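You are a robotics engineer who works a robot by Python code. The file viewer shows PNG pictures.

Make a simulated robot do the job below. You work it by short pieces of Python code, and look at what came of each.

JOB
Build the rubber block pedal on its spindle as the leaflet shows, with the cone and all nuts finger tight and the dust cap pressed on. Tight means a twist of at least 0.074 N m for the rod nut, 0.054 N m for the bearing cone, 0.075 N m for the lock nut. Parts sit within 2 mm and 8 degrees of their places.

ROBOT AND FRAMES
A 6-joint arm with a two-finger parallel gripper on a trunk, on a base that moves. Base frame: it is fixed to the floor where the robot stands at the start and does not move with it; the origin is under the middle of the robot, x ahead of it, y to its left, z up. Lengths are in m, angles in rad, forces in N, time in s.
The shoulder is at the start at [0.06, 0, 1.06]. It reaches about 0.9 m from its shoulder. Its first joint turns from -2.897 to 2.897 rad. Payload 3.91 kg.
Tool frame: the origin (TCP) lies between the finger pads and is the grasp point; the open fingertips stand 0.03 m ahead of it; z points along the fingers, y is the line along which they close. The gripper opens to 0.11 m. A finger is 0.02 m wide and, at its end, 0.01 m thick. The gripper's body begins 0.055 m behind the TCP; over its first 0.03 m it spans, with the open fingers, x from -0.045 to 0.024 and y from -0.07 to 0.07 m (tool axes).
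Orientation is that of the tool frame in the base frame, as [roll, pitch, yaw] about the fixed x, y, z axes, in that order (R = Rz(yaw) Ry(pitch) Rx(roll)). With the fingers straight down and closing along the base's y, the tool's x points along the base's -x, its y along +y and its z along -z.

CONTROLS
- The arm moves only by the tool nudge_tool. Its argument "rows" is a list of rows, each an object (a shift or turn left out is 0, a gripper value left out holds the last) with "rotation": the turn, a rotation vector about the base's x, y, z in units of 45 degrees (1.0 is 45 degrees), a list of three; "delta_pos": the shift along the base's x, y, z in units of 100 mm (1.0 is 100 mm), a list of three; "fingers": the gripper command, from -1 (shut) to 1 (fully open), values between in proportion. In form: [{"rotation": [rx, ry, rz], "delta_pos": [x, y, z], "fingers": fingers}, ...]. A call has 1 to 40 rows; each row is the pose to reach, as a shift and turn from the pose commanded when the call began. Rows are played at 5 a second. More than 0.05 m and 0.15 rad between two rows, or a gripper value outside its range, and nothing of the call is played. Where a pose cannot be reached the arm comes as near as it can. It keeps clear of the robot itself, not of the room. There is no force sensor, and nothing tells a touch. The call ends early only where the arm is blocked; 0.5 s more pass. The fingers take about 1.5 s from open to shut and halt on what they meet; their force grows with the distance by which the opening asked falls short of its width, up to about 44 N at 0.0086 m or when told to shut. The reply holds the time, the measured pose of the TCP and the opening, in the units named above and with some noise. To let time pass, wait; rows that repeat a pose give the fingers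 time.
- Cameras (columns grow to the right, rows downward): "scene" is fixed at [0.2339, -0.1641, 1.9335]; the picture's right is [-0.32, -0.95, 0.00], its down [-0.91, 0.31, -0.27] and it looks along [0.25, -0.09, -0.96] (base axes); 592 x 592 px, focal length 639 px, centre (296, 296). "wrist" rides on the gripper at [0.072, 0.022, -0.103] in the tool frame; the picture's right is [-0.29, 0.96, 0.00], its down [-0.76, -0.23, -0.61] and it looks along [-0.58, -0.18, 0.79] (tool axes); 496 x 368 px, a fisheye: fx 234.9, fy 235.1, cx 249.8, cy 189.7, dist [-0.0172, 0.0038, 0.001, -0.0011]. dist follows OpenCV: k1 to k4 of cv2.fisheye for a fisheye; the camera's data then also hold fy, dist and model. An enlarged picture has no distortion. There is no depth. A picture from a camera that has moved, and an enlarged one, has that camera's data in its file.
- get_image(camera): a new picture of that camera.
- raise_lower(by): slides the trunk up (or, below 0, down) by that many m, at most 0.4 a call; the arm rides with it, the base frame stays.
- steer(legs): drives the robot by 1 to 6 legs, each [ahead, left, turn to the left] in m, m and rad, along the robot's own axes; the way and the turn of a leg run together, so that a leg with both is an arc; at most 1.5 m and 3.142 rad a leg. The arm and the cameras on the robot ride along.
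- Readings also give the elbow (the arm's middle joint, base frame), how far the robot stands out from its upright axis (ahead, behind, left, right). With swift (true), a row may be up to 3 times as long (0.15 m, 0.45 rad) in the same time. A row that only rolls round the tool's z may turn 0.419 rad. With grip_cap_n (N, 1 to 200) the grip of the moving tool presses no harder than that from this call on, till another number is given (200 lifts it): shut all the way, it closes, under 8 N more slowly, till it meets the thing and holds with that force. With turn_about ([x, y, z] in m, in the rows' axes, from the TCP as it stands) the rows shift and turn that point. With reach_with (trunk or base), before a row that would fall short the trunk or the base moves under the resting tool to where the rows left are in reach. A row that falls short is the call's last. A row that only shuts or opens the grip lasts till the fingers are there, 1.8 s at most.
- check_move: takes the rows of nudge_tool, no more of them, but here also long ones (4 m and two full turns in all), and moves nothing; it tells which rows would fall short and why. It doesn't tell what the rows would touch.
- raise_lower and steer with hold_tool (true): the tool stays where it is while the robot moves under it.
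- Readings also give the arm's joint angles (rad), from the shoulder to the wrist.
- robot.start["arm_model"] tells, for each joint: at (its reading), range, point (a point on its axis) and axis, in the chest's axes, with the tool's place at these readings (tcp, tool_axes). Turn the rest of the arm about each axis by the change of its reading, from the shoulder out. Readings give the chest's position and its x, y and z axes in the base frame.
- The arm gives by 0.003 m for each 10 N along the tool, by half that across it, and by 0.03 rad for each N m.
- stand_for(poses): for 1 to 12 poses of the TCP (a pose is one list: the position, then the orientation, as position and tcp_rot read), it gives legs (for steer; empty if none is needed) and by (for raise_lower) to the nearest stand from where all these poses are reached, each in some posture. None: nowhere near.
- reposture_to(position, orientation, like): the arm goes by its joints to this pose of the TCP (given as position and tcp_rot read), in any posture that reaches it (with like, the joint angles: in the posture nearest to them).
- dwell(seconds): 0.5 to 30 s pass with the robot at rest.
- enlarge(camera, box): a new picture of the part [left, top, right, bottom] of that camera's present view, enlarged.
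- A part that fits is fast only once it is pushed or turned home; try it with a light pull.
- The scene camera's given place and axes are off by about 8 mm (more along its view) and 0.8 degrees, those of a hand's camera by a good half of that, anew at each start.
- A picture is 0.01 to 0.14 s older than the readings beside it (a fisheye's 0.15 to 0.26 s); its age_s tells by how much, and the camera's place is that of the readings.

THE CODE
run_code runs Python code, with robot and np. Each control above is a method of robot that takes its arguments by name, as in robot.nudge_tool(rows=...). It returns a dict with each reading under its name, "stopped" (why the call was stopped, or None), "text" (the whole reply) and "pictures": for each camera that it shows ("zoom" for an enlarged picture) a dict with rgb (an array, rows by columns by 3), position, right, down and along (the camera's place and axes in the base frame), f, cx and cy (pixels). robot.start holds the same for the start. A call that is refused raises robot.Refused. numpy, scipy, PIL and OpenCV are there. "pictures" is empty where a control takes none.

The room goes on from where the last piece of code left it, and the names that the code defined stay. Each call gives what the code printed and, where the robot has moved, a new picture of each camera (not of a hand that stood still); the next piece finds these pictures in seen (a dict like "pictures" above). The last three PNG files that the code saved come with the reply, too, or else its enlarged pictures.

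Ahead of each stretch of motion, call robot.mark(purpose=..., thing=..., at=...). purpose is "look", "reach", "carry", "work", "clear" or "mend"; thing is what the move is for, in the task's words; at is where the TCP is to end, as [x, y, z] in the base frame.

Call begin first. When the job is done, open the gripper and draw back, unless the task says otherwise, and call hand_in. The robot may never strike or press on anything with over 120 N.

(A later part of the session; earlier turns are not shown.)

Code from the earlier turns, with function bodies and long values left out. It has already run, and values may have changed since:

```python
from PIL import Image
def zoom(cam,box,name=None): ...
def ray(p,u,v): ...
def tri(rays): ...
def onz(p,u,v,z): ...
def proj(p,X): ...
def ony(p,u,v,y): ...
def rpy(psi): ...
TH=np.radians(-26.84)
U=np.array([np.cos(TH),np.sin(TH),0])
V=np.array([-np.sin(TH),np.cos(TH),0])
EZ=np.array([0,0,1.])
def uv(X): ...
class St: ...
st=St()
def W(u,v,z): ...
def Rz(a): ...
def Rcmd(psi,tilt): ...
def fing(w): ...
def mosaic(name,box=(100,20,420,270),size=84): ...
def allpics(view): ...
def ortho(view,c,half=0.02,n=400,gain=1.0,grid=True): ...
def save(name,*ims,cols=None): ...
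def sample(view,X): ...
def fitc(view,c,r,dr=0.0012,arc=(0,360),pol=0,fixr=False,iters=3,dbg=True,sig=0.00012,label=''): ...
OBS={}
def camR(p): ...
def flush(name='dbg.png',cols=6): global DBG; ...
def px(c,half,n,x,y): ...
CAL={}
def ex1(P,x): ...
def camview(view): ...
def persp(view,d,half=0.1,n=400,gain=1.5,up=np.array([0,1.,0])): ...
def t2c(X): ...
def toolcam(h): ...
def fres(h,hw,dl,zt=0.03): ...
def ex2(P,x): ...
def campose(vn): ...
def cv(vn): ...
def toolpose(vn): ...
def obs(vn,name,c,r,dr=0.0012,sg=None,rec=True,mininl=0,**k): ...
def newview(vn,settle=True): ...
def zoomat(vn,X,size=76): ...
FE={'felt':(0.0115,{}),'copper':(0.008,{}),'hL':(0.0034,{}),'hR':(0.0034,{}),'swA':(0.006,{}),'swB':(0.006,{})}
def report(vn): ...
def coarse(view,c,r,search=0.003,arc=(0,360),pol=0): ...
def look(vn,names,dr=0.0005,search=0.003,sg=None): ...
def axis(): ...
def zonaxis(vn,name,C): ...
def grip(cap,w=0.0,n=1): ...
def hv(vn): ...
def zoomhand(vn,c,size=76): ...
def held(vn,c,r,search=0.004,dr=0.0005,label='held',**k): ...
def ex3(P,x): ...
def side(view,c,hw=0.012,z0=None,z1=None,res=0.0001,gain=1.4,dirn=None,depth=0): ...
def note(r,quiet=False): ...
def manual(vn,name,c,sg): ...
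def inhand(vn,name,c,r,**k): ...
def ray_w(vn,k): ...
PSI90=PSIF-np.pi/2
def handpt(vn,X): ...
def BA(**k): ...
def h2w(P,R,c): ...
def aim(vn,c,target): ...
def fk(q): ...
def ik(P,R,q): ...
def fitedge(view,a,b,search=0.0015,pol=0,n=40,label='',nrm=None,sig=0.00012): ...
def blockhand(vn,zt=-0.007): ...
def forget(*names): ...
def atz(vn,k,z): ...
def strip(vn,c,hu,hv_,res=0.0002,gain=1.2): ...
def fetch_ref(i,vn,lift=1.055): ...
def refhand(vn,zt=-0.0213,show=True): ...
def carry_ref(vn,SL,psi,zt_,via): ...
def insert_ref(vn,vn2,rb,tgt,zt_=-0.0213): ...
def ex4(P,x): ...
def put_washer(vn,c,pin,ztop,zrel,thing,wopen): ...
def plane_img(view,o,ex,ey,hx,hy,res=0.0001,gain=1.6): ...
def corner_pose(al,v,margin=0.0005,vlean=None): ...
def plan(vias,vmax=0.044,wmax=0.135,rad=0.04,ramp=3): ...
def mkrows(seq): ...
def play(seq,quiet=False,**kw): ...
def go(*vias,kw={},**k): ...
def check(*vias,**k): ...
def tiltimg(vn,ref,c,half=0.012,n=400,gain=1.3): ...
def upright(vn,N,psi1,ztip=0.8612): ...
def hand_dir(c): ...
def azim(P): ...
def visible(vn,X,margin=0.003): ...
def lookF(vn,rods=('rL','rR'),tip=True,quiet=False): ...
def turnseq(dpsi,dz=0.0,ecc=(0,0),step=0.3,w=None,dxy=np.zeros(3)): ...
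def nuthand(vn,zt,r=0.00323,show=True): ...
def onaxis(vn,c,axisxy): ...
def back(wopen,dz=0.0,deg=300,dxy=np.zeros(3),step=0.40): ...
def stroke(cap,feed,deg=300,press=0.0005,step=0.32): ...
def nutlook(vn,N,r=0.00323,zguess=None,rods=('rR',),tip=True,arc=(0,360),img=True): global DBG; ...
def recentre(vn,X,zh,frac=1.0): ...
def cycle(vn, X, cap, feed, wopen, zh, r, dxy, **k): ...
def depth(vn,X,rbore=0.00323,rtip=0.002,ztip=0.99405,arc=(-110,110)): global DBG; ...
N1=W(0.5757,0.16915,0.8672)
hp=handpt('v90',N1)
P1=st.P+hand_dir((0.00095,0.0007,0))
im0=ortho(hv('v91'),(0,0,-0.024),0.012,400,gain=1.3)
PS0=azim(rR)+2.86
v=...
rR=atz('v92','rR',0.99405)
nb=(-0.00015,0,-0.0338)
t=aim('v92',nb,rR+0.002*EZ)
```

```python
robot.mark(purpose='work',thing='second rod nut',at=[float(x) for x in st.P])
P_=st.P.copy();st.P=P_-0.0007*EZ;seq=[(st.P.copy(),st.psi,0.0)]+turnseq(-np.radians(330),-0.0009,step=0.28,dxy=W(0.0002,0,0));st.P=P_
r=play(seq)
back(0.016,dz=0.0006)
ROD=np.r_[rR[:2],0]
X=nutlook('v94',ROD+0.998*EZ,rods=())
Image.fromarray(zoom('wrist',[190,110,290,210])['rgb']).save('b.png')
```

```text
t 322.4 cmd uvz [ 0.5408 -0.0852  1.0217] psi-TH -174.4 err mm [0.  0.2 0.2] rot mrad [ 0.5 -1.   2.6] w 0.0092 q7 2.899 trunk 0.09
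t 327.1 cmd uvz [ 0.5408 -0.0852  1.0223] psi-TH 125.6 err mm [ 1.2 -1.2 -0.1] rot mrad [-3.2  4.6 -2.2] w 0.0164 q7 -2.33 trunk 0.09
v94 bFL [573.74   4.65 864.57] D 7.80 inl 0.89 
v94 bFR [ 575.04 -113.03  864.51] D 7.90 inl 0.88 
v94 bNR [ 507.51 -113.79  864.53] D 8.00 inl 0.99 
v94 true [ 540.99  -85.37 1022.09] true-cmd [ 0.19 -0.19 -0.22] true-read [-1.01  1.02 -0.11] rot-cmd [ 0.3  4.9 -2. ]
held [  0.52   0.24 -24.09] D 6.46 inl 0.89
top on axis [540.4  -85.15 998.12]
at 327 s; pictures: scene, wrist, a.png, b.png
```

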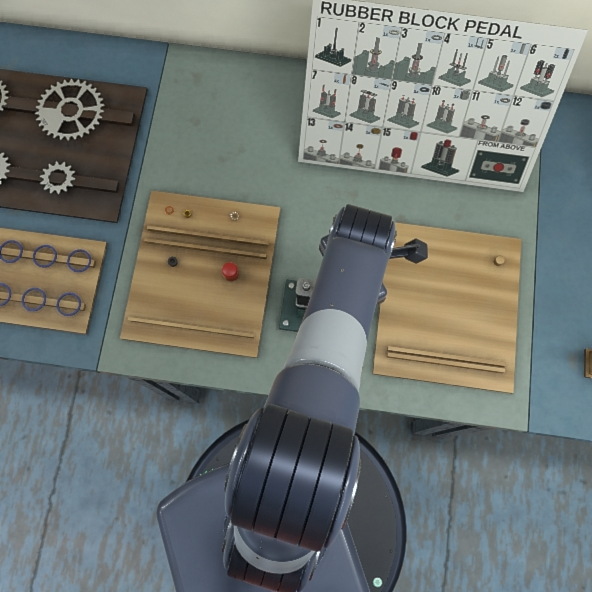

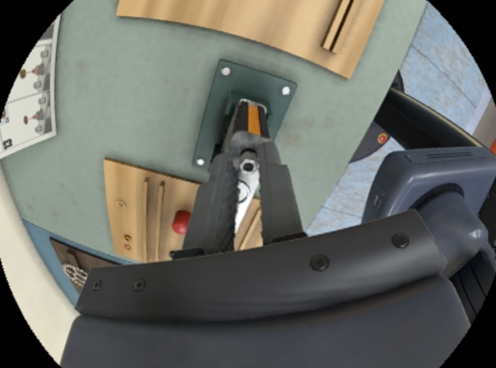

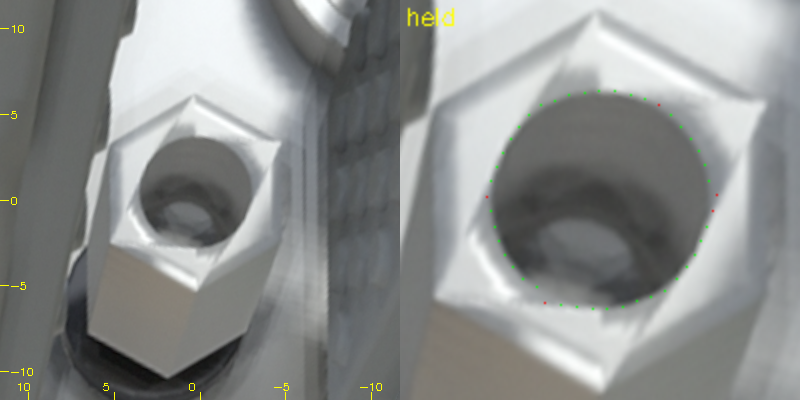

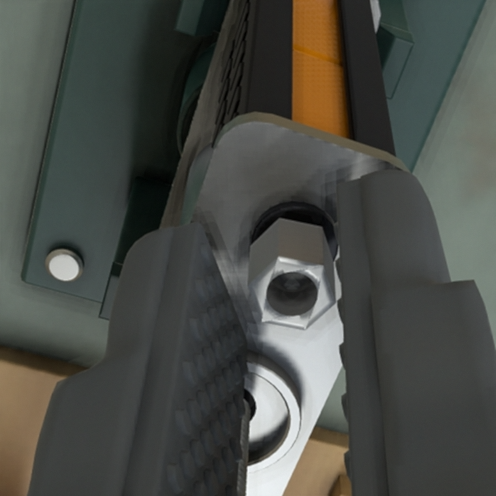

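```python
X=ROD+X[2]*EZ
X=cycle('v95',X,12,0.00083,0.016,-0.024,0.00323,recentre('v94',X,-0.024),rods=());X=ROD+X[2]*EZ
X=cycle('v96',X,12,0.00083,0.016,-0.024,0.00323,recentre('v95',X,-0.024),rods=());X=ROD+X[2]*EZ
Y=depth('v96',X);flush()
```

```text
t 332.2 cmd uvz [ 0.5403 -0.0847  1.0211] psi-TH -174.4 err mm [1.7 0.1 1.4] rot mrad [ 2.2  4.2 -5.5] w 0.0097 q7 2.904 trunk 0.09
t 336.5 cmd uvz [ 0.5403 -0.0847  1.0215] psi-TH 125.6 err mm [ 1.1 -1.2 -0.5] rot mrad [ 2.9 -2.3  0.7] w 0.0156 q7 -2.34 trunk 0.09
v95 bFL [574.71   6.28 864.55] D 7.81 inl 0.88 
v95 bFR [ 575.99 -111.88  864.49] D 7.94 inl 0.84 
v95 bNR [ 507.98 -112.56  864.51] D 8.04 inl 0.99 
v95 true [ 540.26  -85.59 1021.22] true-cmd [-0.08 -0.88 -0.29] true-read [-1.16  0.32  0.22] rot-cmd [4.6 0.9 0.8]
held [  0.21  -0.67 -23.93] D 6.46 inl 0.83
top on axis [540.7  -85.05 997.52]
t 341.6 cmd uvz [ 0.5405 -0.0841  1.0206] psi-TH -174.4 err mm [ 0.7 -0.7 -0.2] rot mrad [-3.7  0.6  1.6] w 0.009 q7 2.906 trunk 0.09
t 345.9 cmd uvz [ 0.5405 -0.0841  1.021 ] psi-TH 125.6 err mm [ 1.1 -0.2  1.2] rot mrad [ 2.9 -2.3  3.7] w 0.0162 q7 -2.34 trunk 0.09
v96 bFL [573.92   4.57 864.56] D 7.82 inl 0.89 
v96 bFR [ 575.43 -113.44  864.5 ] D 7.91 inl 0.86 
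v96 bNR [ 507.54 -114.22  864.52] D 8.02 inl 1.00 
v96 true [ 540.75  -85.2  1021.65] true-cmd [ 0.24 -1.07  0.67] true-read [-0.88 -0.86 -0.55] rot-cmd [ 4.7 -0.3  2.3]
held [  0.22  -0.06 -24.96] D 6.46 inl 0.89
top on axis [540.74 -85.04 996.98]
bore [  0.07  -0.   -24.67] D 6.46 inl 0.92
tip [  0.13  -0.03 -27.6 ] D 4.00 inl 0.99
pin [540.7  -84.95 994.05] nut top [540.69 -84.95 996.85]
at 346 s; pictures: scene, wrist, a.png, dbg.png
```

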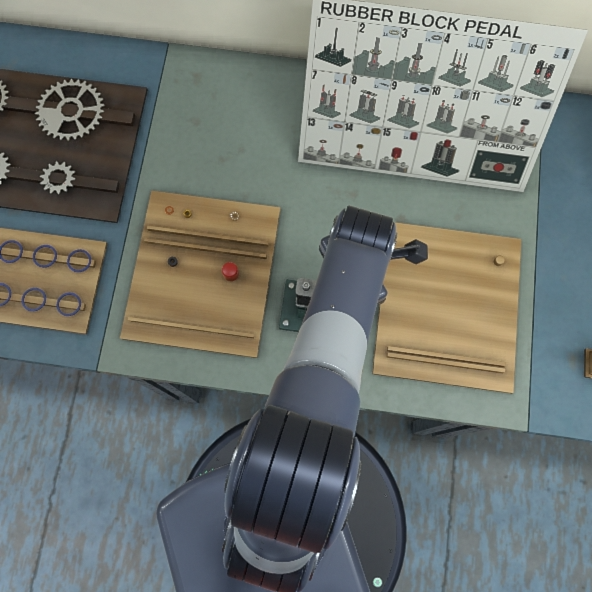

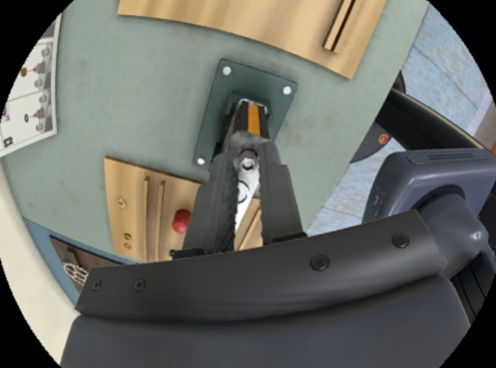

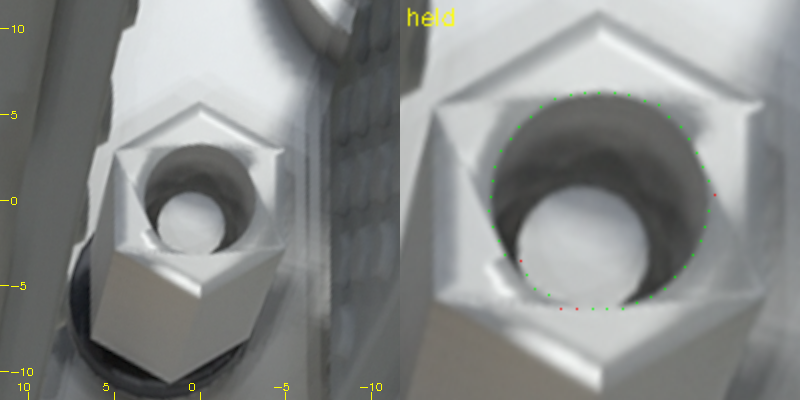

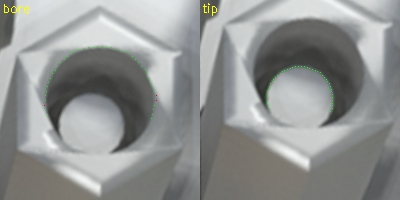

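```python
ROD=np.r_[Y[:2],0];X=Y.copy()
X=cycle('v97',X,12,0.00083,0.016,-0.024,0.00323,recentre('v96',X,-0.024),rods=(),img=False)
Y=depth('v97',ROD+0.996*EZ);DBG=[]
P1=st.P+recentre('v97',Y,-0.024)
play([(P1,st.psi,st.w),(P1,st.psi,0.0)],grip_cap_n=20)
P_=st.P.copy();st.P=P_-0.0003*EZ;seq=turnseq(-np.radians(300),-0.00075,step=0.28);st.P=P_
r=play(seq)
newview('v98');zoomhand('v98',(0,0,-0.024))
save('a.png',ortho(hv('v98'),(0,0,-0.024),0.012,500,gain=1.6))
```

```text
t 351.3 cmd uvz [ 0.5403 -0.0838  1.019 ] psi-TH -174.4 err mm [-0.  -1.2  0. ] rot mrad [ 3.1 -5.7 -4.4] w 0.0095 q7 2.902 trunk 0.09
t 355.6 cmd uvz [ 0.5403 -0.0838  1.0194] psi-TH 125.6 err mm [ 0.  -0.2  2. ] rot mrad [ 2.7 -3.7  1.8] w 0.0162 q7 -2.335 trunk 0.09
v97 bFL [574.08   5.32 864.54] D 7.80 inl 0.84 
v97 bFR [ 575.32 -112.47  864.47] D 7.89 inl 0.86 
v97 bNR [ 507.52 -113.09  864.5 ] D 8.02 inl 0.98 
v97 true [ 540.34  -84.15 1019.79] true-cmd [ 0.04 -0.36  0.44] true-read [ 0.01 -0.16 -1.61] rot-cmd [ 5.3 -0.8  1.2]
held [ -1.15   0.61 -23.76] D 6.46 inl 0.82
top on axis [540.44 -85.03 995.54]
bore [ -1.11   0.61 -23.78] D 6.46 inl 0.88
tip [ -1.12   0.6  -25.73] D 4.00 inl 1.00
pin [540.53 -85.28 994.05] nut top [540.51 -85.28 996.  ]
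t 356.5 cmd uvz [ 0.5403 -0.0848  1.0196] psi-TH 125.6 err mm [ 0.3  0.4 -0.1] rot mrad [ 2.7 -3.7  1.8] w 0.0093 q7 -2.34 trunk 0.09
t 361.2 cmd uvz [ 0.5403 -0.0848  1.0185] psi-TH -174.4 err mm [ 0.7 -0.1  0.1] rot mrad [0.3 3.  1.6] w 0.0104 q7 2.904 trunk 0.09
t 361.7 cmd uvz [ 0.5403 -0.0848  1.0185] psi-TH -174.4 err mm [ 0.7 -0.1  0.1] rot mrad [0.3 3.  2.6] w 0.0104 q7 2.904 trunk 0.09
at 362 s; pictures: scene, wrist, a.png
```

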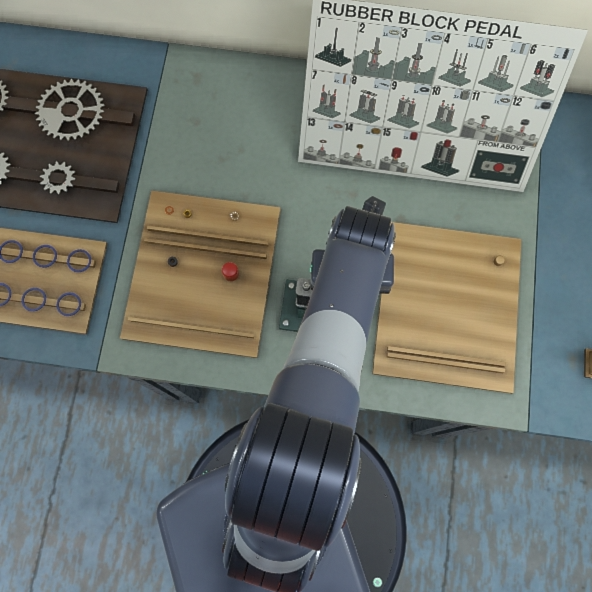

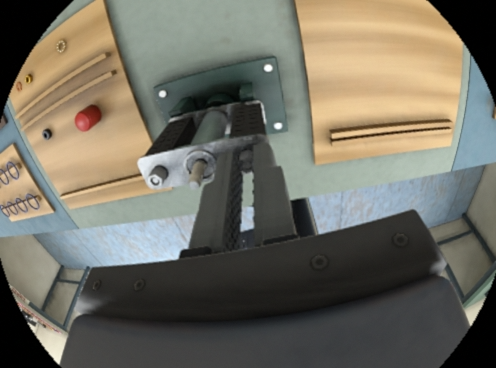

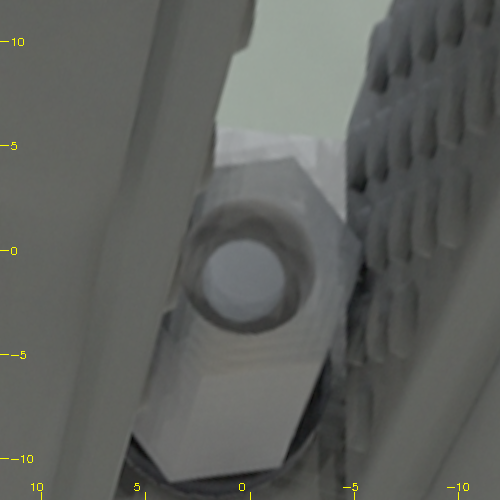

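```python
robot.mark(purpose='clear',thing='second rod nut',at=[float(x) for x in st.P])
r=play([(st.P.copy(),st.psi,0.016)])
forget('rL','rR');newview('v99');lookF('v99',rods=());zoomhand('v99',(0,0,-0.024));DBG=[]
Y=depth('v99',np.r_[Y[:2],0.9952]);DBG=[]
Image.fromarray(zoom('wrist',[130,110,280,220])['rgb']).save('b.png')
cs=CAL['pts']['cageS'].copy()
robot.mark(purpose='reach',thing='small ball cage',at=[float(cs[0]),float(cs[1]),0.8875])
top=st.P.copy();top[2]=1.072
r=go((top,None,None),(np.r_[cs[:2]-0.05*V[:2]-0.035*U[:2],1.04],PSI90-0.15,0.028),(np.r_[cs[:2],0.96],PSI90,None),(np.r_[cs[:2],0.899],None,None),rad=[0.008,0.05,0.03],vmax=0.036)
newview('v100');zoomat('v100',cs);look('v100',['copper'],dr=0.0003);zoomat('v100',W(0.682,0.214,0.863));look('v100',['bFL','bFR'],dr=0.0003,search=0.004,sg=0.001)
c=coarse(cv('v100'),uv(cs),0.0088,0.003,arc=(-190,10));obs('v100','cageS',c,0.0088,dr=0.0003,arc=(-190,10),fixr=True)
flush();BA();report('v100');print(uv(CAL['pts']['cageS']),handpt('v100',CAL['pts']['cageS'])*1000)
save('a.png',ortho(cv('v100'),uv(cs),0.015,500,gain=1.3),ortho(cv('v100'),(0.682,0.214,0.864),0.015,500,gain=1.3))
```

```text
t 363.0 cmd uvz [ 0.5403 -0.0848  1.0185] psi-TH -174.4 err mm [ 0.5 -0.7 -0.1] rot mrad [-2.1  4.8  1.6] w 0.0157 q7 2.902 trunk 0.09
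t 363.5 cmd uvz [ 0.5403 -0.0848  1.0185] psi-TH -174.4 err mm [ 0.8 -0.5 -0.3] rot mrad [-2.1  4.8  2.6] w 0.0157 q7 2.902 trunk 0.09
v99 bFL [574.88   6.2  864.53] D 7.97 inl 0.92 
v99 bFR [ 576.04 -112.08  864.47] D 7.84 inl 0.90 
v99 bNR [ 508.17 -112.76  864.5 ] D 8.06 inl 0.94 
v99 true [ 539.69  -85.32 1018.44] true-cmd [-0.61 -0.47 -0.07] true-read [-1.45  0.05  0.24] rot-cmd [-4.6  6.2  2.2]
bore [ -1.04  -0.23 -23.23] D 6.46 inl 0.98
tip [ -1.04  -0.26 -24.38] D 4.00 inl 1.00
pin [540.55 -85.07 994.05] nut top [540.55 -85.09 995.19]
t 368.1 cmd uvz [0.6895 0.1276 0.899 ] psi-TH -89.3 err mm [ 2.1 -0.4 -0.5] rot mrad [-2.   1.6  3.2] w 0.0275 q7 1.859 trunk 0.09
t 368.6 cmd uvz [0.6895 0.1276 0.899 ] psi-TH -89.3 err mm [ 1.9 -0.1 -0.2] rot mrad [-4.   1.5  3.2] w 0.0275 q7 1.859 trunk 0.09
copper out of view
v100 bFL [576.43   4.15 864.54] D 7.90 inl 0.47 SKIP
v100 bFR [ 578.78 -116.6   864.48] D 7.37 inl 0.46 SKIP
v100 cageS [688.79 126.85 859.4 ] D 17.60 inl 0.89 
v100 true [690.58 126.87 899.7 ] true-cmd [ 1.05 -0.77  0.7 ] true-read [-0.83 -0.64  0.9 ] rot-cmd [-6.7  1.3  0.3]
[0.6894 0.1276 0.8595] [ -1.012   -1.0841 -40.1468]
at 369 s; pictures: scene, wrist, b.png, dbg.png, a.png
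```

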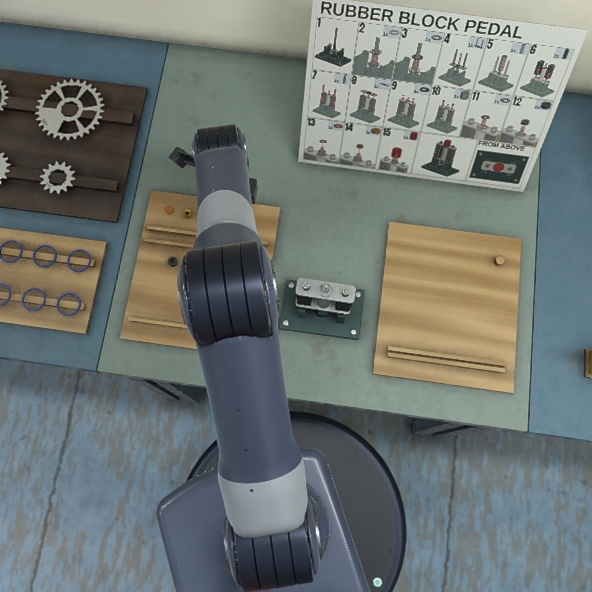

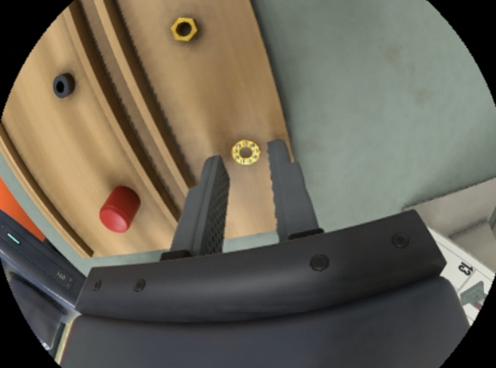

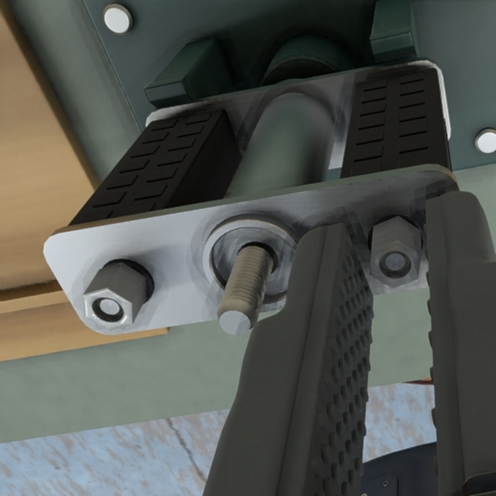

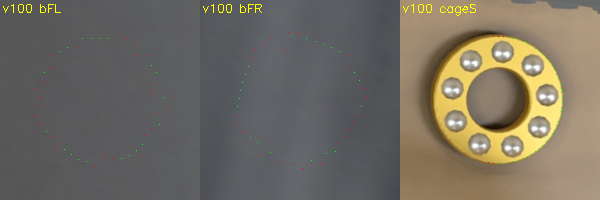

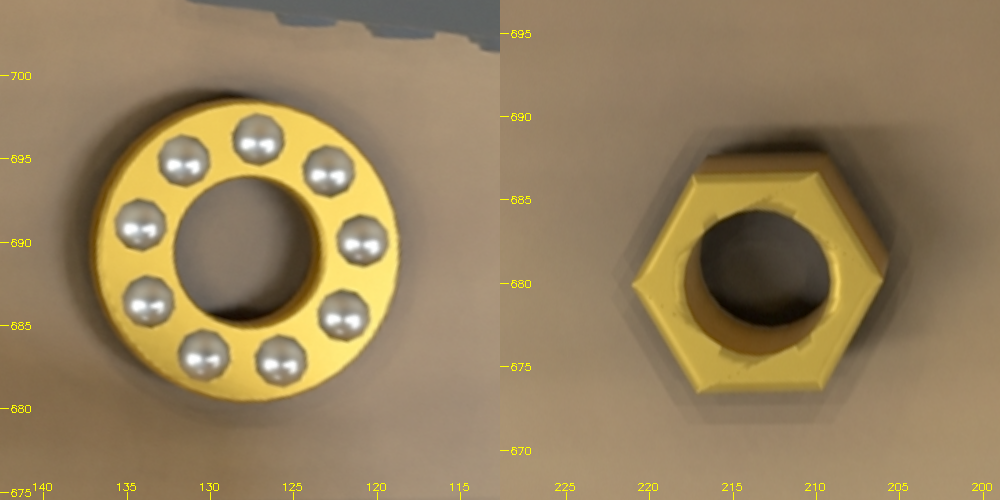

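```python
for vn in ['scene','v11','v12','v100']:
    c=coarse(cv(vn),(0.680,0.2135,0.864),0.0043,0.0015);obs(vn,'lock',c,0.0043,dr=0.0003,sg=0.0003 if vn=='scene' else 0.0008)
obs('v100','cageS',(0.68945,0.1276,0.8595),0.009,dr=0.0003,arc=(-200,20))
flush();BA();report('v100');cs=CAL['pts']['cageS'].copy();print(uv(cs),uv(CAL['pts']['lock']),handpt('v100',cs)*1000)
```

```text
scene lock [679.94 212.64 864.  ] D 8.67 inl 0.98 
v11 lock [679.92 212.71 864.  ] D 8.71 inl 1.00 
v12 lock [679.75 212.6  864.  ] D 8.33 inl 0.83 
v100 lock [680.03 213.55 864.  ] D 8.83 inl 1.00 
v100 cageS [689.43 127.71 859.5 ] D 17.77 inl 1.00 
v100 true [690.41 126.22 898.75] true-cmd [ 0.88 -1.42 -0.25] true-read [-1.   -1.29 -0.05] rot-cmd [-7.   1.3  0.2]
[0.6894 0.1276 0.8596] [0.68   0.2128 0.8637] [ -1.6767  -0.9043 -39.1245]
at 369 s; pictures: dbg.png
```

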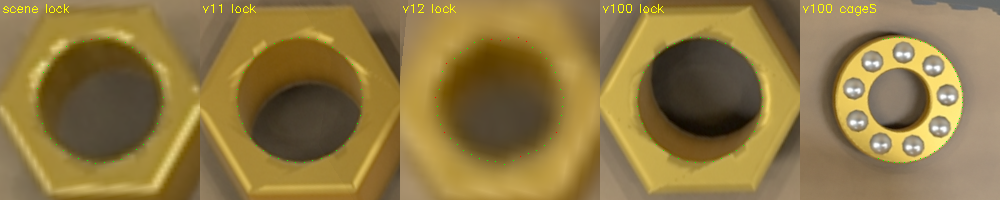

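```python
OBS.pop(('v12','lock'))
t2=aim('v100',(0,0,-0.030),np.r_[cs[:2],0.8570])
r=go((np.r_[t2[:2],st.P[2]-0.003],None,None),(t2,None,None),vmax=0.005,ramp=1.5,rad=0.001)
r=grip(6)
newview('v101');zoomhand('v101',(0,0,-0.028))
FE['lock']=(0.00435,{});look('v101',['lock'],dr=0.0003,sg=0.0008);BA();report('v101');DBG=[]
zc=handpt('v101',cs)[2];print(zc)
im0=ortho(hv('v101'),(0,0,zc),0.013,450,gain=1.3)
TIP=CAL['pts']['tip'].copy()
robot.mark(purpose='carry',thing='small ball cage',at=[float(TIP[0]),float(TIP[1]),1.0175])
r=go((st.P+0.09*EZ,None,None),(np.r_[TIP[:2]+0.06*V[:2]+0.05*U[:2],1.068],None,None),(np.r_[TIP[:2],1.068],None,None),(np.r_[TIP[:2],1.058],None,None),rad=[0.05,0.04,0.005],vmax=0.038)
newview('v102');lookF('v102',rods=());zoomhand('v102',(0,0,-0.028))
c,_=held('v102',(0,0,zc),0.0045,search=0.002,dr=0.0003,arc=(90,270));flush()
save('a.png',im0,ortho(hv('v102'),(0,0,zc),0.013,450,gain=1.3))
```

```text
t 369.7 cmd uvz [0.6886 0.1292 0.8872] psi-TH -89.3 err mm [0.7 0.  0.7] rot mrad [-2.   1.6  3.2] w 0.0275 q7 1.864 trunk 0.09
t 371.1 cmd uvz [0.6886 0.1292 0.8872] psi-TH -89.3 err mm [0.6 0.3 0.9] rot mrad [-4.9 -5.7  1.2] w 0.0175 q7 1.868 trunk 0.09
t 371.6 cmd uvz [0.6886 0.1292 0.8872] psi-TH -89.3 err mm [0.5 0.4 0.9] rot mrad [-4.9 -5.7  1.2] w 0.0175 q7 1.868 trunk 0.09
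v101 lock [680.28 212.6  863.69] D 8.81 inl 0.99 
v101 true [688.87 128.87 887.84] true-cmd [ 0.27 -0.37  0.59] true-read [-0.25 -0.74 -0.26] rot-cmd [-7.3 -3.   2. ]
-0.028235171116446505
t 375.1 cmd uvz [ 0.5408 -0.0538  1.058 ] psi-TH -89.3 err mm [-0.5  0.3  0.2] rot mrad [-3.   1.6  0.2] w 0.0175 q7 1.499 trunk 0.09
t 375.6 cmd uvz [ 0.5408 -0.0538  1.058 ] psi-TH -89.3 err mm [-0.4  0.4  0.2] rot mrad [-3.   1.6  0.2] w 0.0175 q7 1.499 trunk 0.09
v102 bFL [572.88   6.67 864.58] D 7.81 inl 0.78 
v102 bFR [ 574.1  -111.24  864.52] D 7.81 inl 1.00 
v102 bNL [504.98   6.01 864.58] D 7.96 inl 0.83 
v102 tip [ 540.72  -53.85 1007.06] D 5.98 inl 0.88 
v102 true [ 540.2   -55.3  1058.18] true-cmd [-0.64 -1.47  0.18] true-read [-0.25 -1.86 -0.02] rot-cmd [-6.2  1.8 -0.4]
held [  0.99   0.03 -28.24] D 9.03 inl 0.84
at 376 s; pictures: scene, wrist, dbg.png, a.png
```

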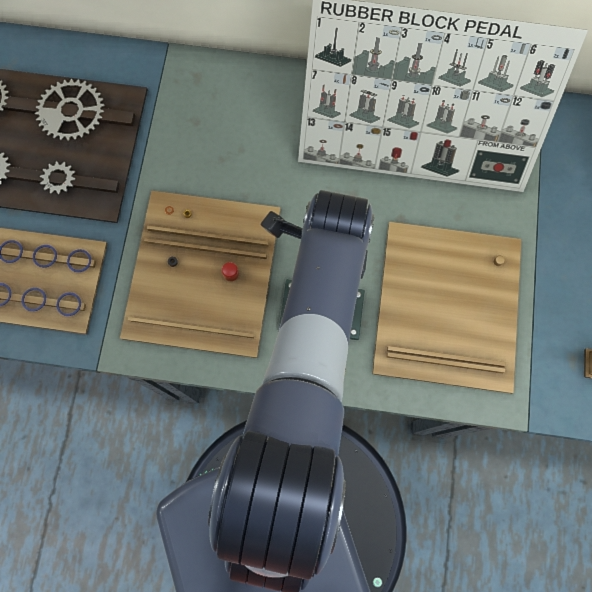

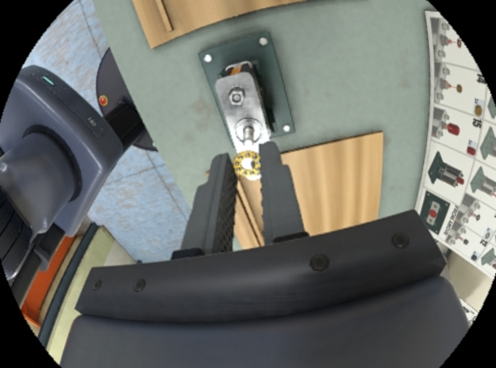

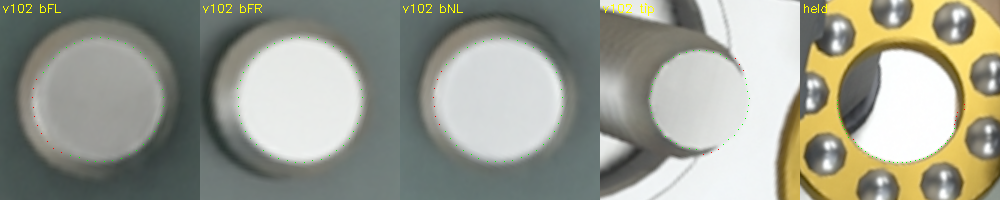

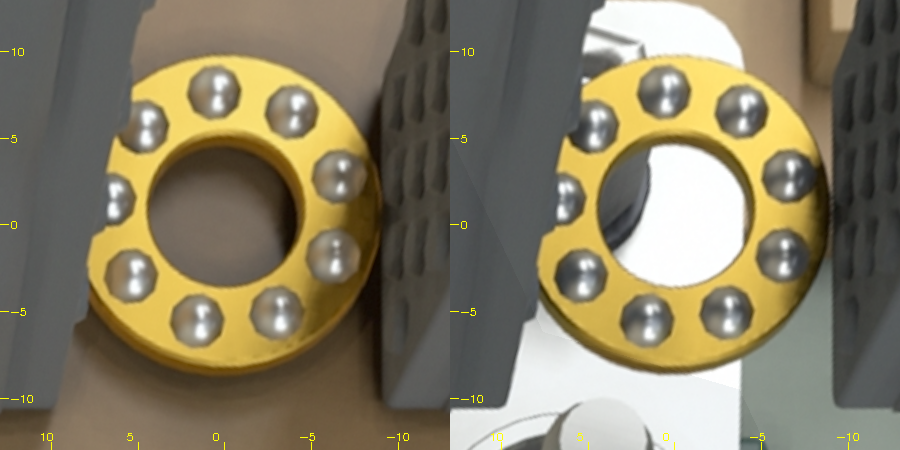

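```python
print(st.P, uv(st.P), st.psi, st.w)
print(CAL['pts'].keys())
print(FE)
```

```text
[ 0.4583 -0.2922  1.058 ] [ 0.5408 -0.0538  1.058 ] -2.0277719972734953 0.0
dict_keys(['bFL', 'bFR', 'bNL', 'bNR', 'blkA', 'blkB', 'boss', 'cageL', 'cageS', 'copper', 'felt', 'flange', 'hL', 'hR', 'lock', 'nutA', 'nutB', 'rL_1', 'rL_2', 'rR_1', 'rR_3', 'rodF', 'rodN', 'swA', 'swB', 'tip', 'tube', 'rR', 'rL', 'boss2'])
{'copper': (0.008, {}), 'bFL': (0.004, {'pol': -1}), 'bFR': (0.004, {'pol': -1}), 'bNL': (0.004, {'pol': -1}), 'bNR': (0.004, {'pol': -1}), 'tip': (0.0031, {}), 'cageL': (0.0114, {'arc': (-100, 100)}), 'rL': (0.002, {'fixr': True}), 'rR': (0.002, {'fixr': True}), 'boss2': (0.0069, {'arc': (-20, 200)}), 'cone': (0.0085, {}), 'lock': (0.00435, {})}
at 376 s; pictures: none, as the robot has not moved
```

```python
print(np.round(uv(aim('v102',(0.001,0.00003,-0.030),np.r_[CAL['pts']['tip'][:2],1.0091]))*1000,2))
T=CAL['pts']['tip'].copy()
robot.mark(purpose='carry',thing='small ball cage',at=[float(x) for x in np.r_[T[:2],1.0178]])
put_washer('v102',(0.001,0.00003,-0.030),T,1.0071,0.9880,'',0)
newview('v103');lookF('v103',rods=())
c=(0.001,0.0,-0.0283);zoomhand('v103',c,size=100)
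DBG=[];cc,r=held('v103',c,0.0089,search=0.001,dr=0.0003,fixr=True,arc=(-60,60))
save('a.png',ortho(hv('v103'),c,0.018,500,gain=1.4),ortho(cv('v103'),(0.54075,-0.0538,0.987),0.018,500,gain=1.4))
DBG=[]
```

```text
[ 541.47  -51.17 1038.91]
t 378.7 cmd uvz [ 0.5415 -0.0512  1.0178] psi-TH -89.3 err mm [ 0.  -1.  -0.4] rot mrad [-5.   1.5  0.2] w 0.0172 q7 1.51 trunk 0.09
t 379.2 cmd uvz [ 0.5415 -0.0512  1.0178] psi-TH -89.3 err mm [ 0.1 -0.9 -0.5] rot mrad [-5.   1.5  0.2] w 0.0172 q7 1.51 trunk 0.09
v103 bFL [575.57   7.2  864.57] D 7.82 inl 0.79 
v103 bFR [ 577.02 -111.11  864.52] D 7.83 inl 1.00 
v103 bNL [507.5    6.38 864.57] D 7.98 inl 0.83 
v103 tip [ 540.89  -54.06 1007.06] D 5.95 inl 0.90 
v103 true [ 541.06  -52.57 1017.57] true-cmd [-0.42 -1.4  -0.24] true-read [-0.51 -0.48  0.27] rot-cmd [-6.2  2.3 -0.3]
held [  2.08   1.13 -28.3 ] D 17.80 inl 0.32
at 379 s; pictures: scene, wrist, a.png
```

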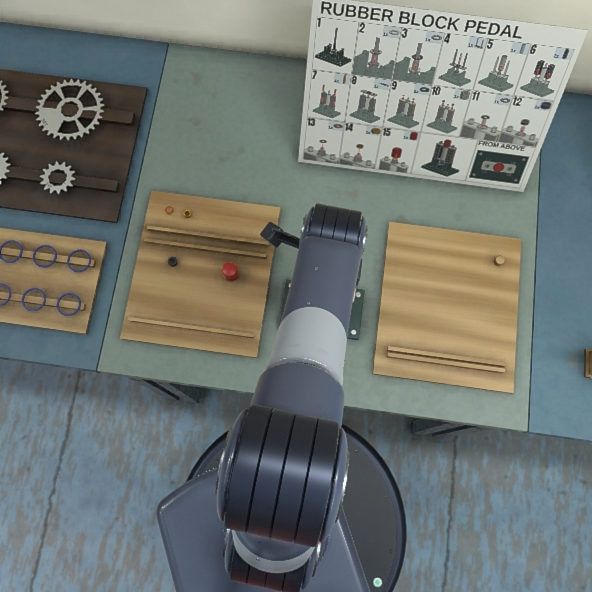

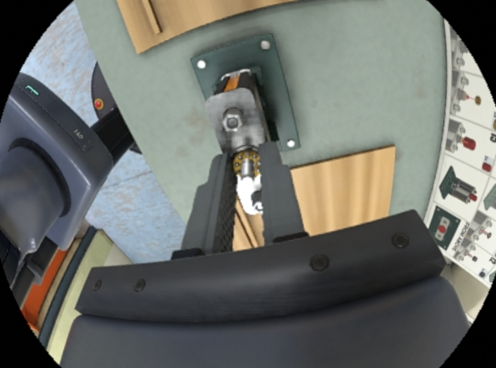

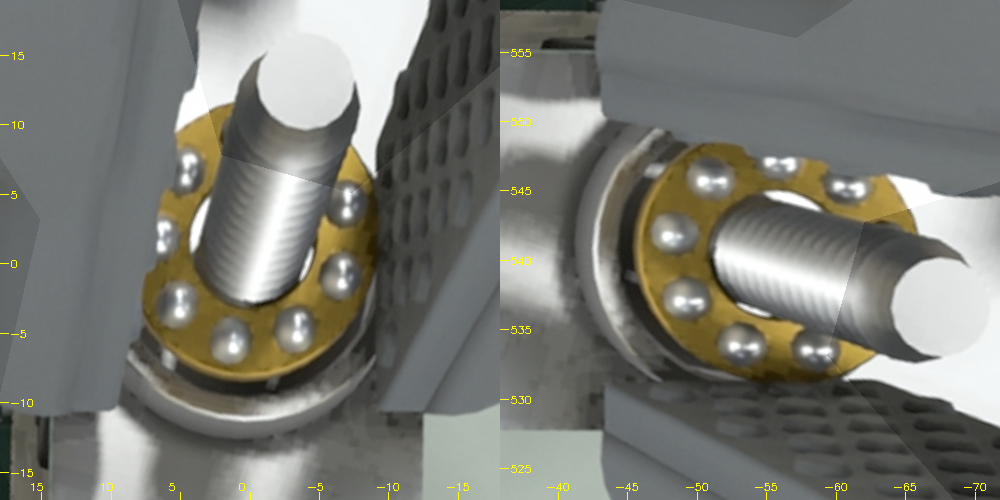

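```python
robot.mark(purpose='clear',thing='small ball cage',at=[float(x) for x in st.P])
play([(st.P.copy(),st.psi,0.030)]*2)
newview('v104');lookF('v104',rods=())
zoomat('v104',W(0.54075,-0.0538,0.986),size=90)
save('a.png',ortho(cv('v104'),(0.54075,-0.0538,0.987),0.018,600,gain=1.2),side(cv('v104'),(0.54075,-0.0538),hw=0.018,z0=0.974,z1=1.010,res=0.00006,gain=1.2)[:600,:600])
DBG=[]
```

```text
t 379.9 cmd uvz [ 0.5415 -0.0512  1.0178] psi-TH -89.3 err mm [ 0.4 -0.7 -0.8] rot mrad [-5.   3.5  0.2] w 0.0305 q7 1.51 trunk 0.09
t 380.4 cmd uvz [ 0.5415 -0.0512  1.0178] psi-TH -89.3 err mm [ 0.3 -0.7 -0.8] rot mrad [-5.   1.5  0.2] w 0.0305 q7 1.51 trunk 0.09
v104 bFL [575.59   7.13 864.57] D 7.82 inl 0.79 
v104 bNL [507.48   6.39 864.56] D 7.99 inl 0.83 
v104 tip [ 540.88  -53.98 1007.05] D 5.94 inl 0.88 
v104 true [ 541.43  -52.3  1017.42] true-cmd [-0.04 -1.12 -0.39] true-read [-0.35 -0.42  0.42] rot-cmd [-6.3  2.5  0.4]
at 380 s; pictures: scene, wrist, a.png
```

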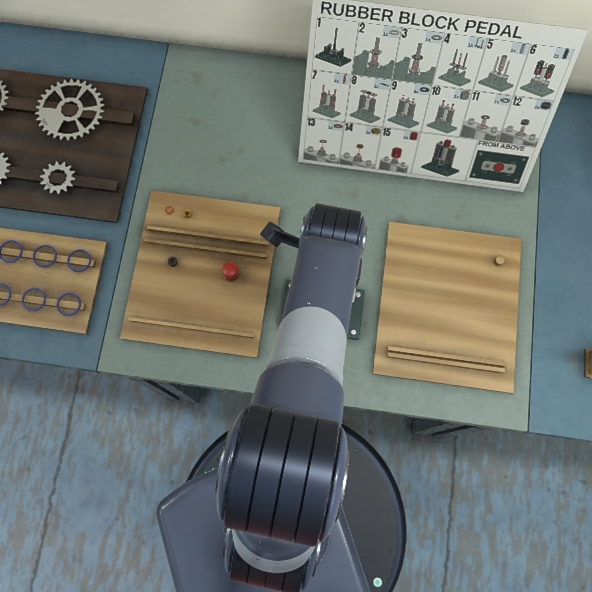

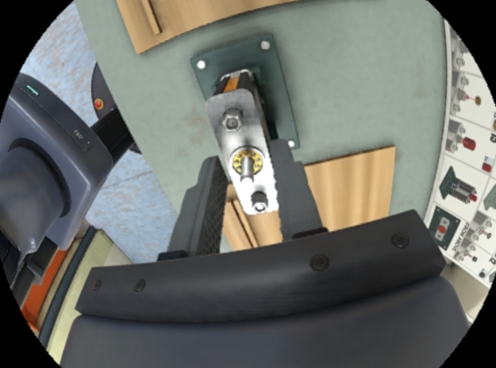

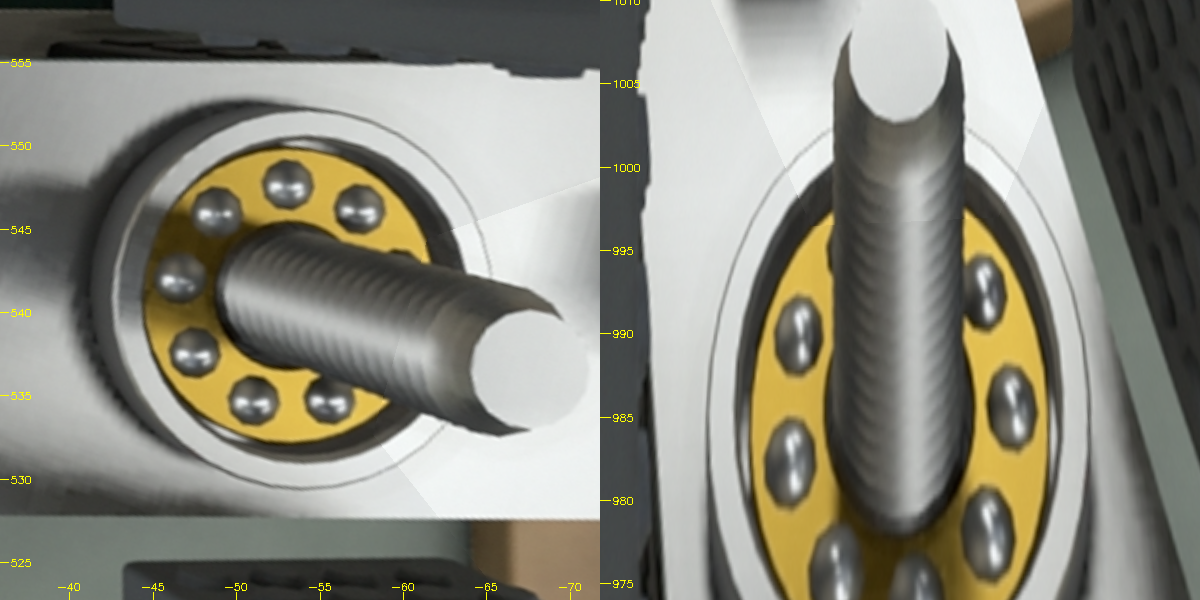

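```python
a=zoom('scene',[460,85,560,185])['rgb'];b=zoom('scene',[300,120,420,180])['rgb'];c=zoom('scene',[300,80,400,180])['rgb']
print(a.shape,b.shape,c.shape)
Image.fromarray(b).save('b.png');Image.fromarray(a).save('a.png')
ims=[]
for vn in ['scene','v3b','v69','v89','v90']:
    try: ims.append(ortho(cv(vn),(0.580,0.221,0.8674),0.02,300,gain=1.8))
    except Exception as e: print(vn,e)
save('c.png',*ims,cols=5)
print([ (k,np.round(uv(campose(k)[0])*1000)) for k in ['v3b','v69','v89','v90']])
```

```text
(592, 592, 3) (592, 592, 3) (592, 592, 3)
[('v3b', array([ 511.,  196., 1070.])), ('v69', array([ 662.,  110., 1023.])), ('v89', array([ 610.,  192., 1005.])), ('v90', array([505., 191., 986.]))]
at 380 s; pictures: b.png, a.png, c.png
```

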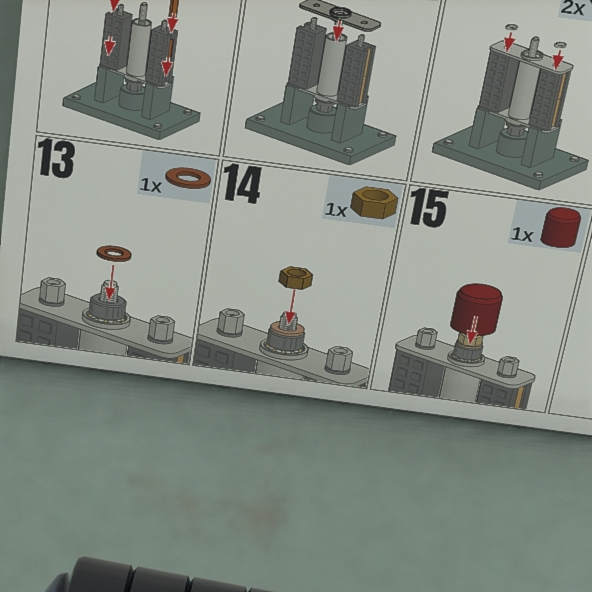

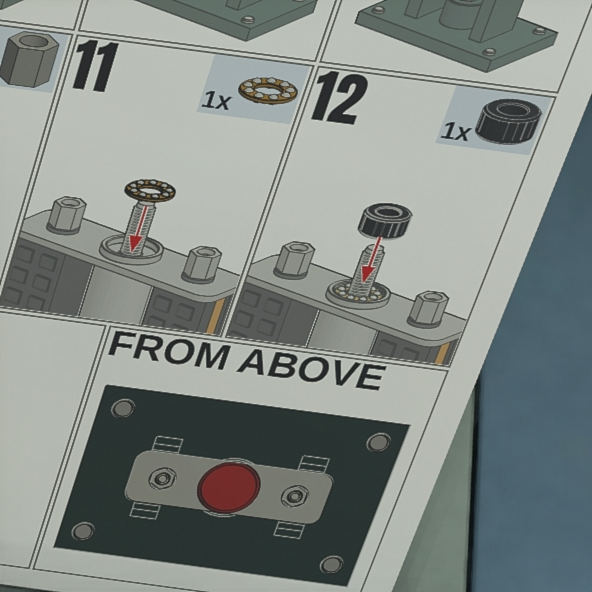

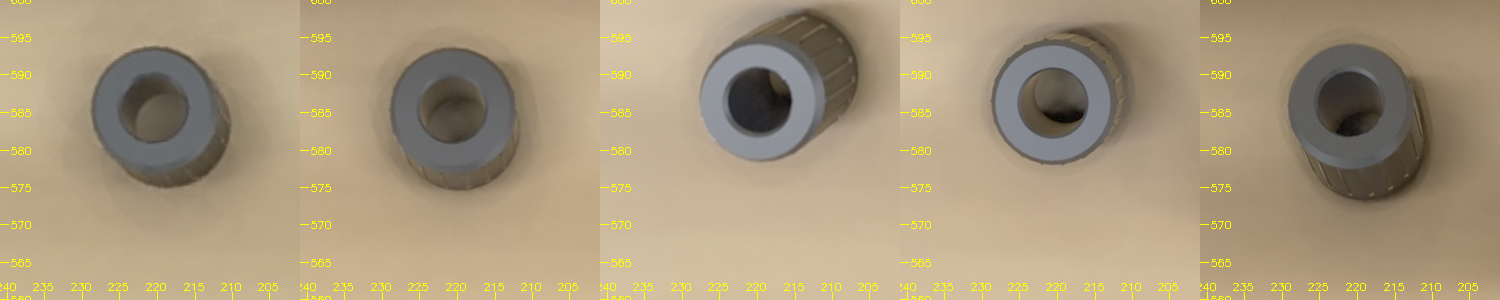

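```python
DBG=[]
for vn in ['scene','v3b','v69','v89','v90']:
    c=coarse(cv(vn),np.array([0.5858,0.2203,0.8674]),0.0083,0.002)
    obs(vn,'cone',c,0.0083,dr=0.0004,rec=False)
    c=coarse(cv(vn),np.array([0.5858,0.2203,0.8674]),0.0043,0.002)
    obs(vn,'conebore',c,0.0043,dr=0.0004,rec=False)
flush('a.png',cols=5)
ims=[]
for vn in ['scene','v3b','v69','v89','v90']:
    try: ims.append(ortho(cv(vn),(0.583,0.113,0.880),0.03,300,gain=1.4))
    except Exception as e: print(vn,e)
save('c.png',*ims,cols=5)
```

```text
scene cone [585.34 220.38 867.4 ] D 16.96 inl 0.84 
scene conebore [585.59 220.57 867.4 ] D 9.55 inl 0.82 
v3b cone [585.26 220.6  867.4 ] D 16.83 inl 0.99 
v3b conebore [585.24 220.7  867.4 ] D 8.99 inl 0.67 
v69 cone [586.76 219.38 867.4 ] D 16.75 inl 0.90 
v69 conebore [586.62 219.68 867.4 ] D 8.70 inl 0.60 
v89 cone [586.4  220.43 867.4 ] D 16.80 inl 0.92 
v89 conebore [586.26 220.61 867.4 ] D 9.51 inl 1.00 
v90 cone [585.84 220.86 867.4 ] D 16.75 inl 0.88 
v90 conebore [586.07 220.98 867.4 ] D 8.78 inl 0.74 
at 380 s; pictures: a.png, c.png
```

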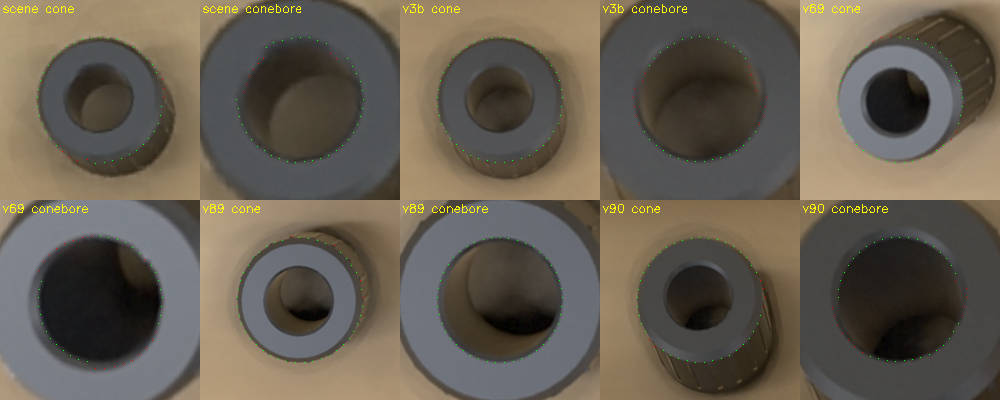

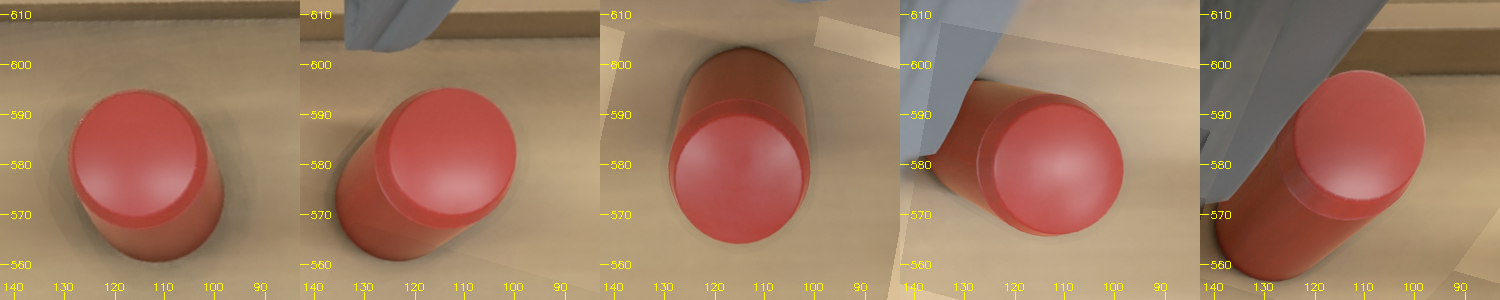

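```python
DBG=[]
for vn in ['scene','v3b','v69','v89','v90']:
    c=coarse(cv(vn),np.array([0.5858,0.2203,0.8674]),0.0084,0.002)
    obs(vn,'cone',c,0.0084,dr=0.0004,sg=0.0008)
DBG=[]
CAL['pts']['cone']=W(0.5858,0.2203,0.8674)
BA();print('cone',np.round(uv(CAL['pts']['cone'])*1000,2))
C=CAL['pts']['cone'].copy()
T=CAL['pts']['tip'].copy()
PSIS=azim(T)+2.86;psiC=0.2
print(PSIS,azim(C))
H=np.r_[C[:2],0.9095]
vias=[(np.r_[st.P[:2],1.066],None,None),(W(0.568,0.10,1.05),st.psi+1.15,None),(np.r_[C[:2],0.965],psiC,None),(H,psiC,None)]
print(check(*vias,rad=[0.02,0.06,0.04]))
robot.mark(purpose='reach',thing='bearing cone',at=[float(x) for x in np.r_[C[:2],0.891]])
go(*vias,rad=[0.02,0.06,0.04])
newview('v105')
FE['cone']=(0.0084,{})
look('v105',['cone'],dr=0.0004,search=0.004)
for k in ['copper','lock']:
    if visible('v105',CAL['pts'][k]): look('v105',[k],dr=0.0004,search=0.003)
BA();report('v105');print('cone',np.round(uv(CAL['pts']['cone'])*1000,2),'in hand',np.round(handpt('v105',CAL['pts']['cone'])*1000,2))
flush('a.png')
```

```text
scene cone [585.34 220.38 867.4 ] D 16.96 inl 0.84 
v3b cone [585.26 220.6  867.4 ] D 16.83 inl 0.99 
v69 cone [586.76 219.38 867.4 ] D 16.76 inl 0.90 
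v89 cone [586.4  220.44 867.4 ] D 16.80 inl 0.92 
v90 cone [585.84 220.86 867.4 ] D 16.75 inl 0.88 
cone [585.96 220.8  865.66]
2.3310944503388855 0.08307744340352213
every row is in reach
t 385.6 cmd uvz [0.586  0.2208 0.9095] psi-TH 38.3 err mm [ 0.8 -0.6  0.5] rot mrad [ 1.4  2.4 -1.4] w 0.0305 q7 -0.119 trunk 0.09
t 386.1 cmd uvz [0.586  0.2208 0.9095] psi-TH 38.3 err mm [ 0.9 -0.7  0.5] rot mrad [ 1.4  2.4 -2.4] w 0.0305 q7 -0.119 trunk 0.09
v105 cone [586.39 221.08 865.66] D 17.11 inl 0.96 
v105 true [585.45 220.68 909.6 ] true-cmd [-0.52 -0.12  0.1 ] true-read [-1.41  0.61 -0.4 ] rot-cmd [ 3.4  0.3 -0.4]
cone [585.98 220.81 865.69] in hand [  0.42  -0.36 -43.9 ]
at 386 s; pictures: scene, wrist, a.png
```

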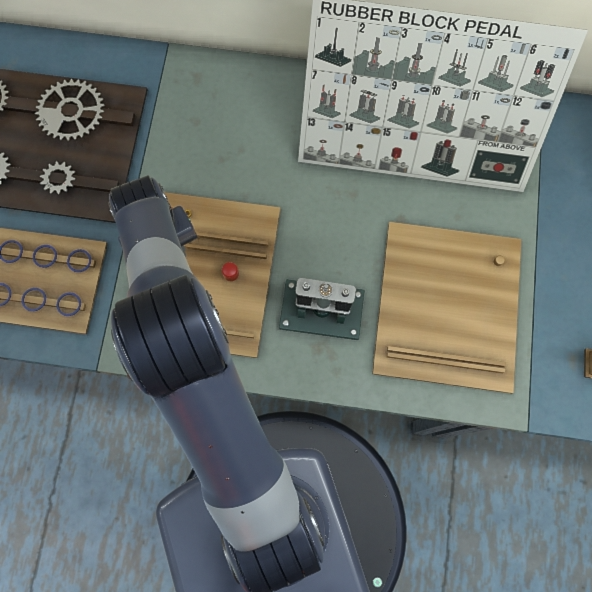

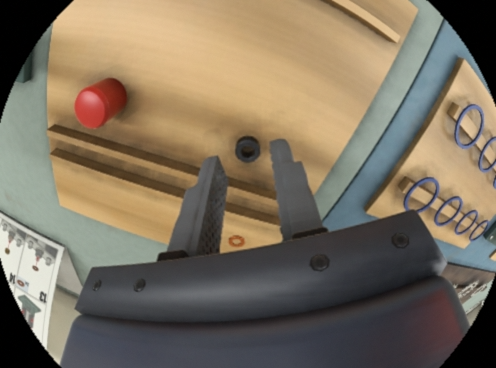

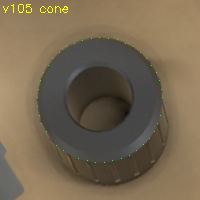

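```python
zoomat('v105',W(0.580,0.113,0.875),size=80)
zoomat('v105',CAL['pts']['copper'],size=60)
C=CAL['pts']['cone'];c=uv(C)
DBG=[]
# bottom edge on the camera's side
az=np.degrees(np.arctan2(*(uv(campose('v105')[0])-c)[[1,0]]));print(az)
for z in (0.8574,0.858,0.859):
    cb,rb,inl=fitc(cv('v105'),np.r_[c[:2],z],0.0085,0.0008,arc=(az-60,az+60),fixr=True);print(z,np.round(cb*1000,2),inl)
for z in (0.8657,0.8664,0.8674):
    cb,rb,inl=fitc(cv('v105'),np.r_[c[:2],z],0.0043,0.0008);print(z,np.round(cb*1000,2),rb,inl)
DBG=[]
s=zoom('scene',[276,250,376,350])['rgb']
save('a.png',ortho(cv('v105'),(c[0],c[1],0.8664),0.014,592,gain=1.8),s)
```

```text
-159.34873855827067
0.8574 [586.13 221.05 857.4 ] 0.7
0.858 [585.88 220.96 858.  ] 0.7111111111111111
0.859 [585.46 220.8  859.  ] 0.7444444444444445
0.8657 [586.12 220.85 865.7 ] 0.0044836715784316436 0.8111111111111111
0.8664 [585.77 220.72 866.4 ] 0.004461175394369868 0.8111111111111111
0.8674 [585.27 220.53 867.4 ] 0.004428772862511457 0.8
at 386 s; pictures: a.png
```

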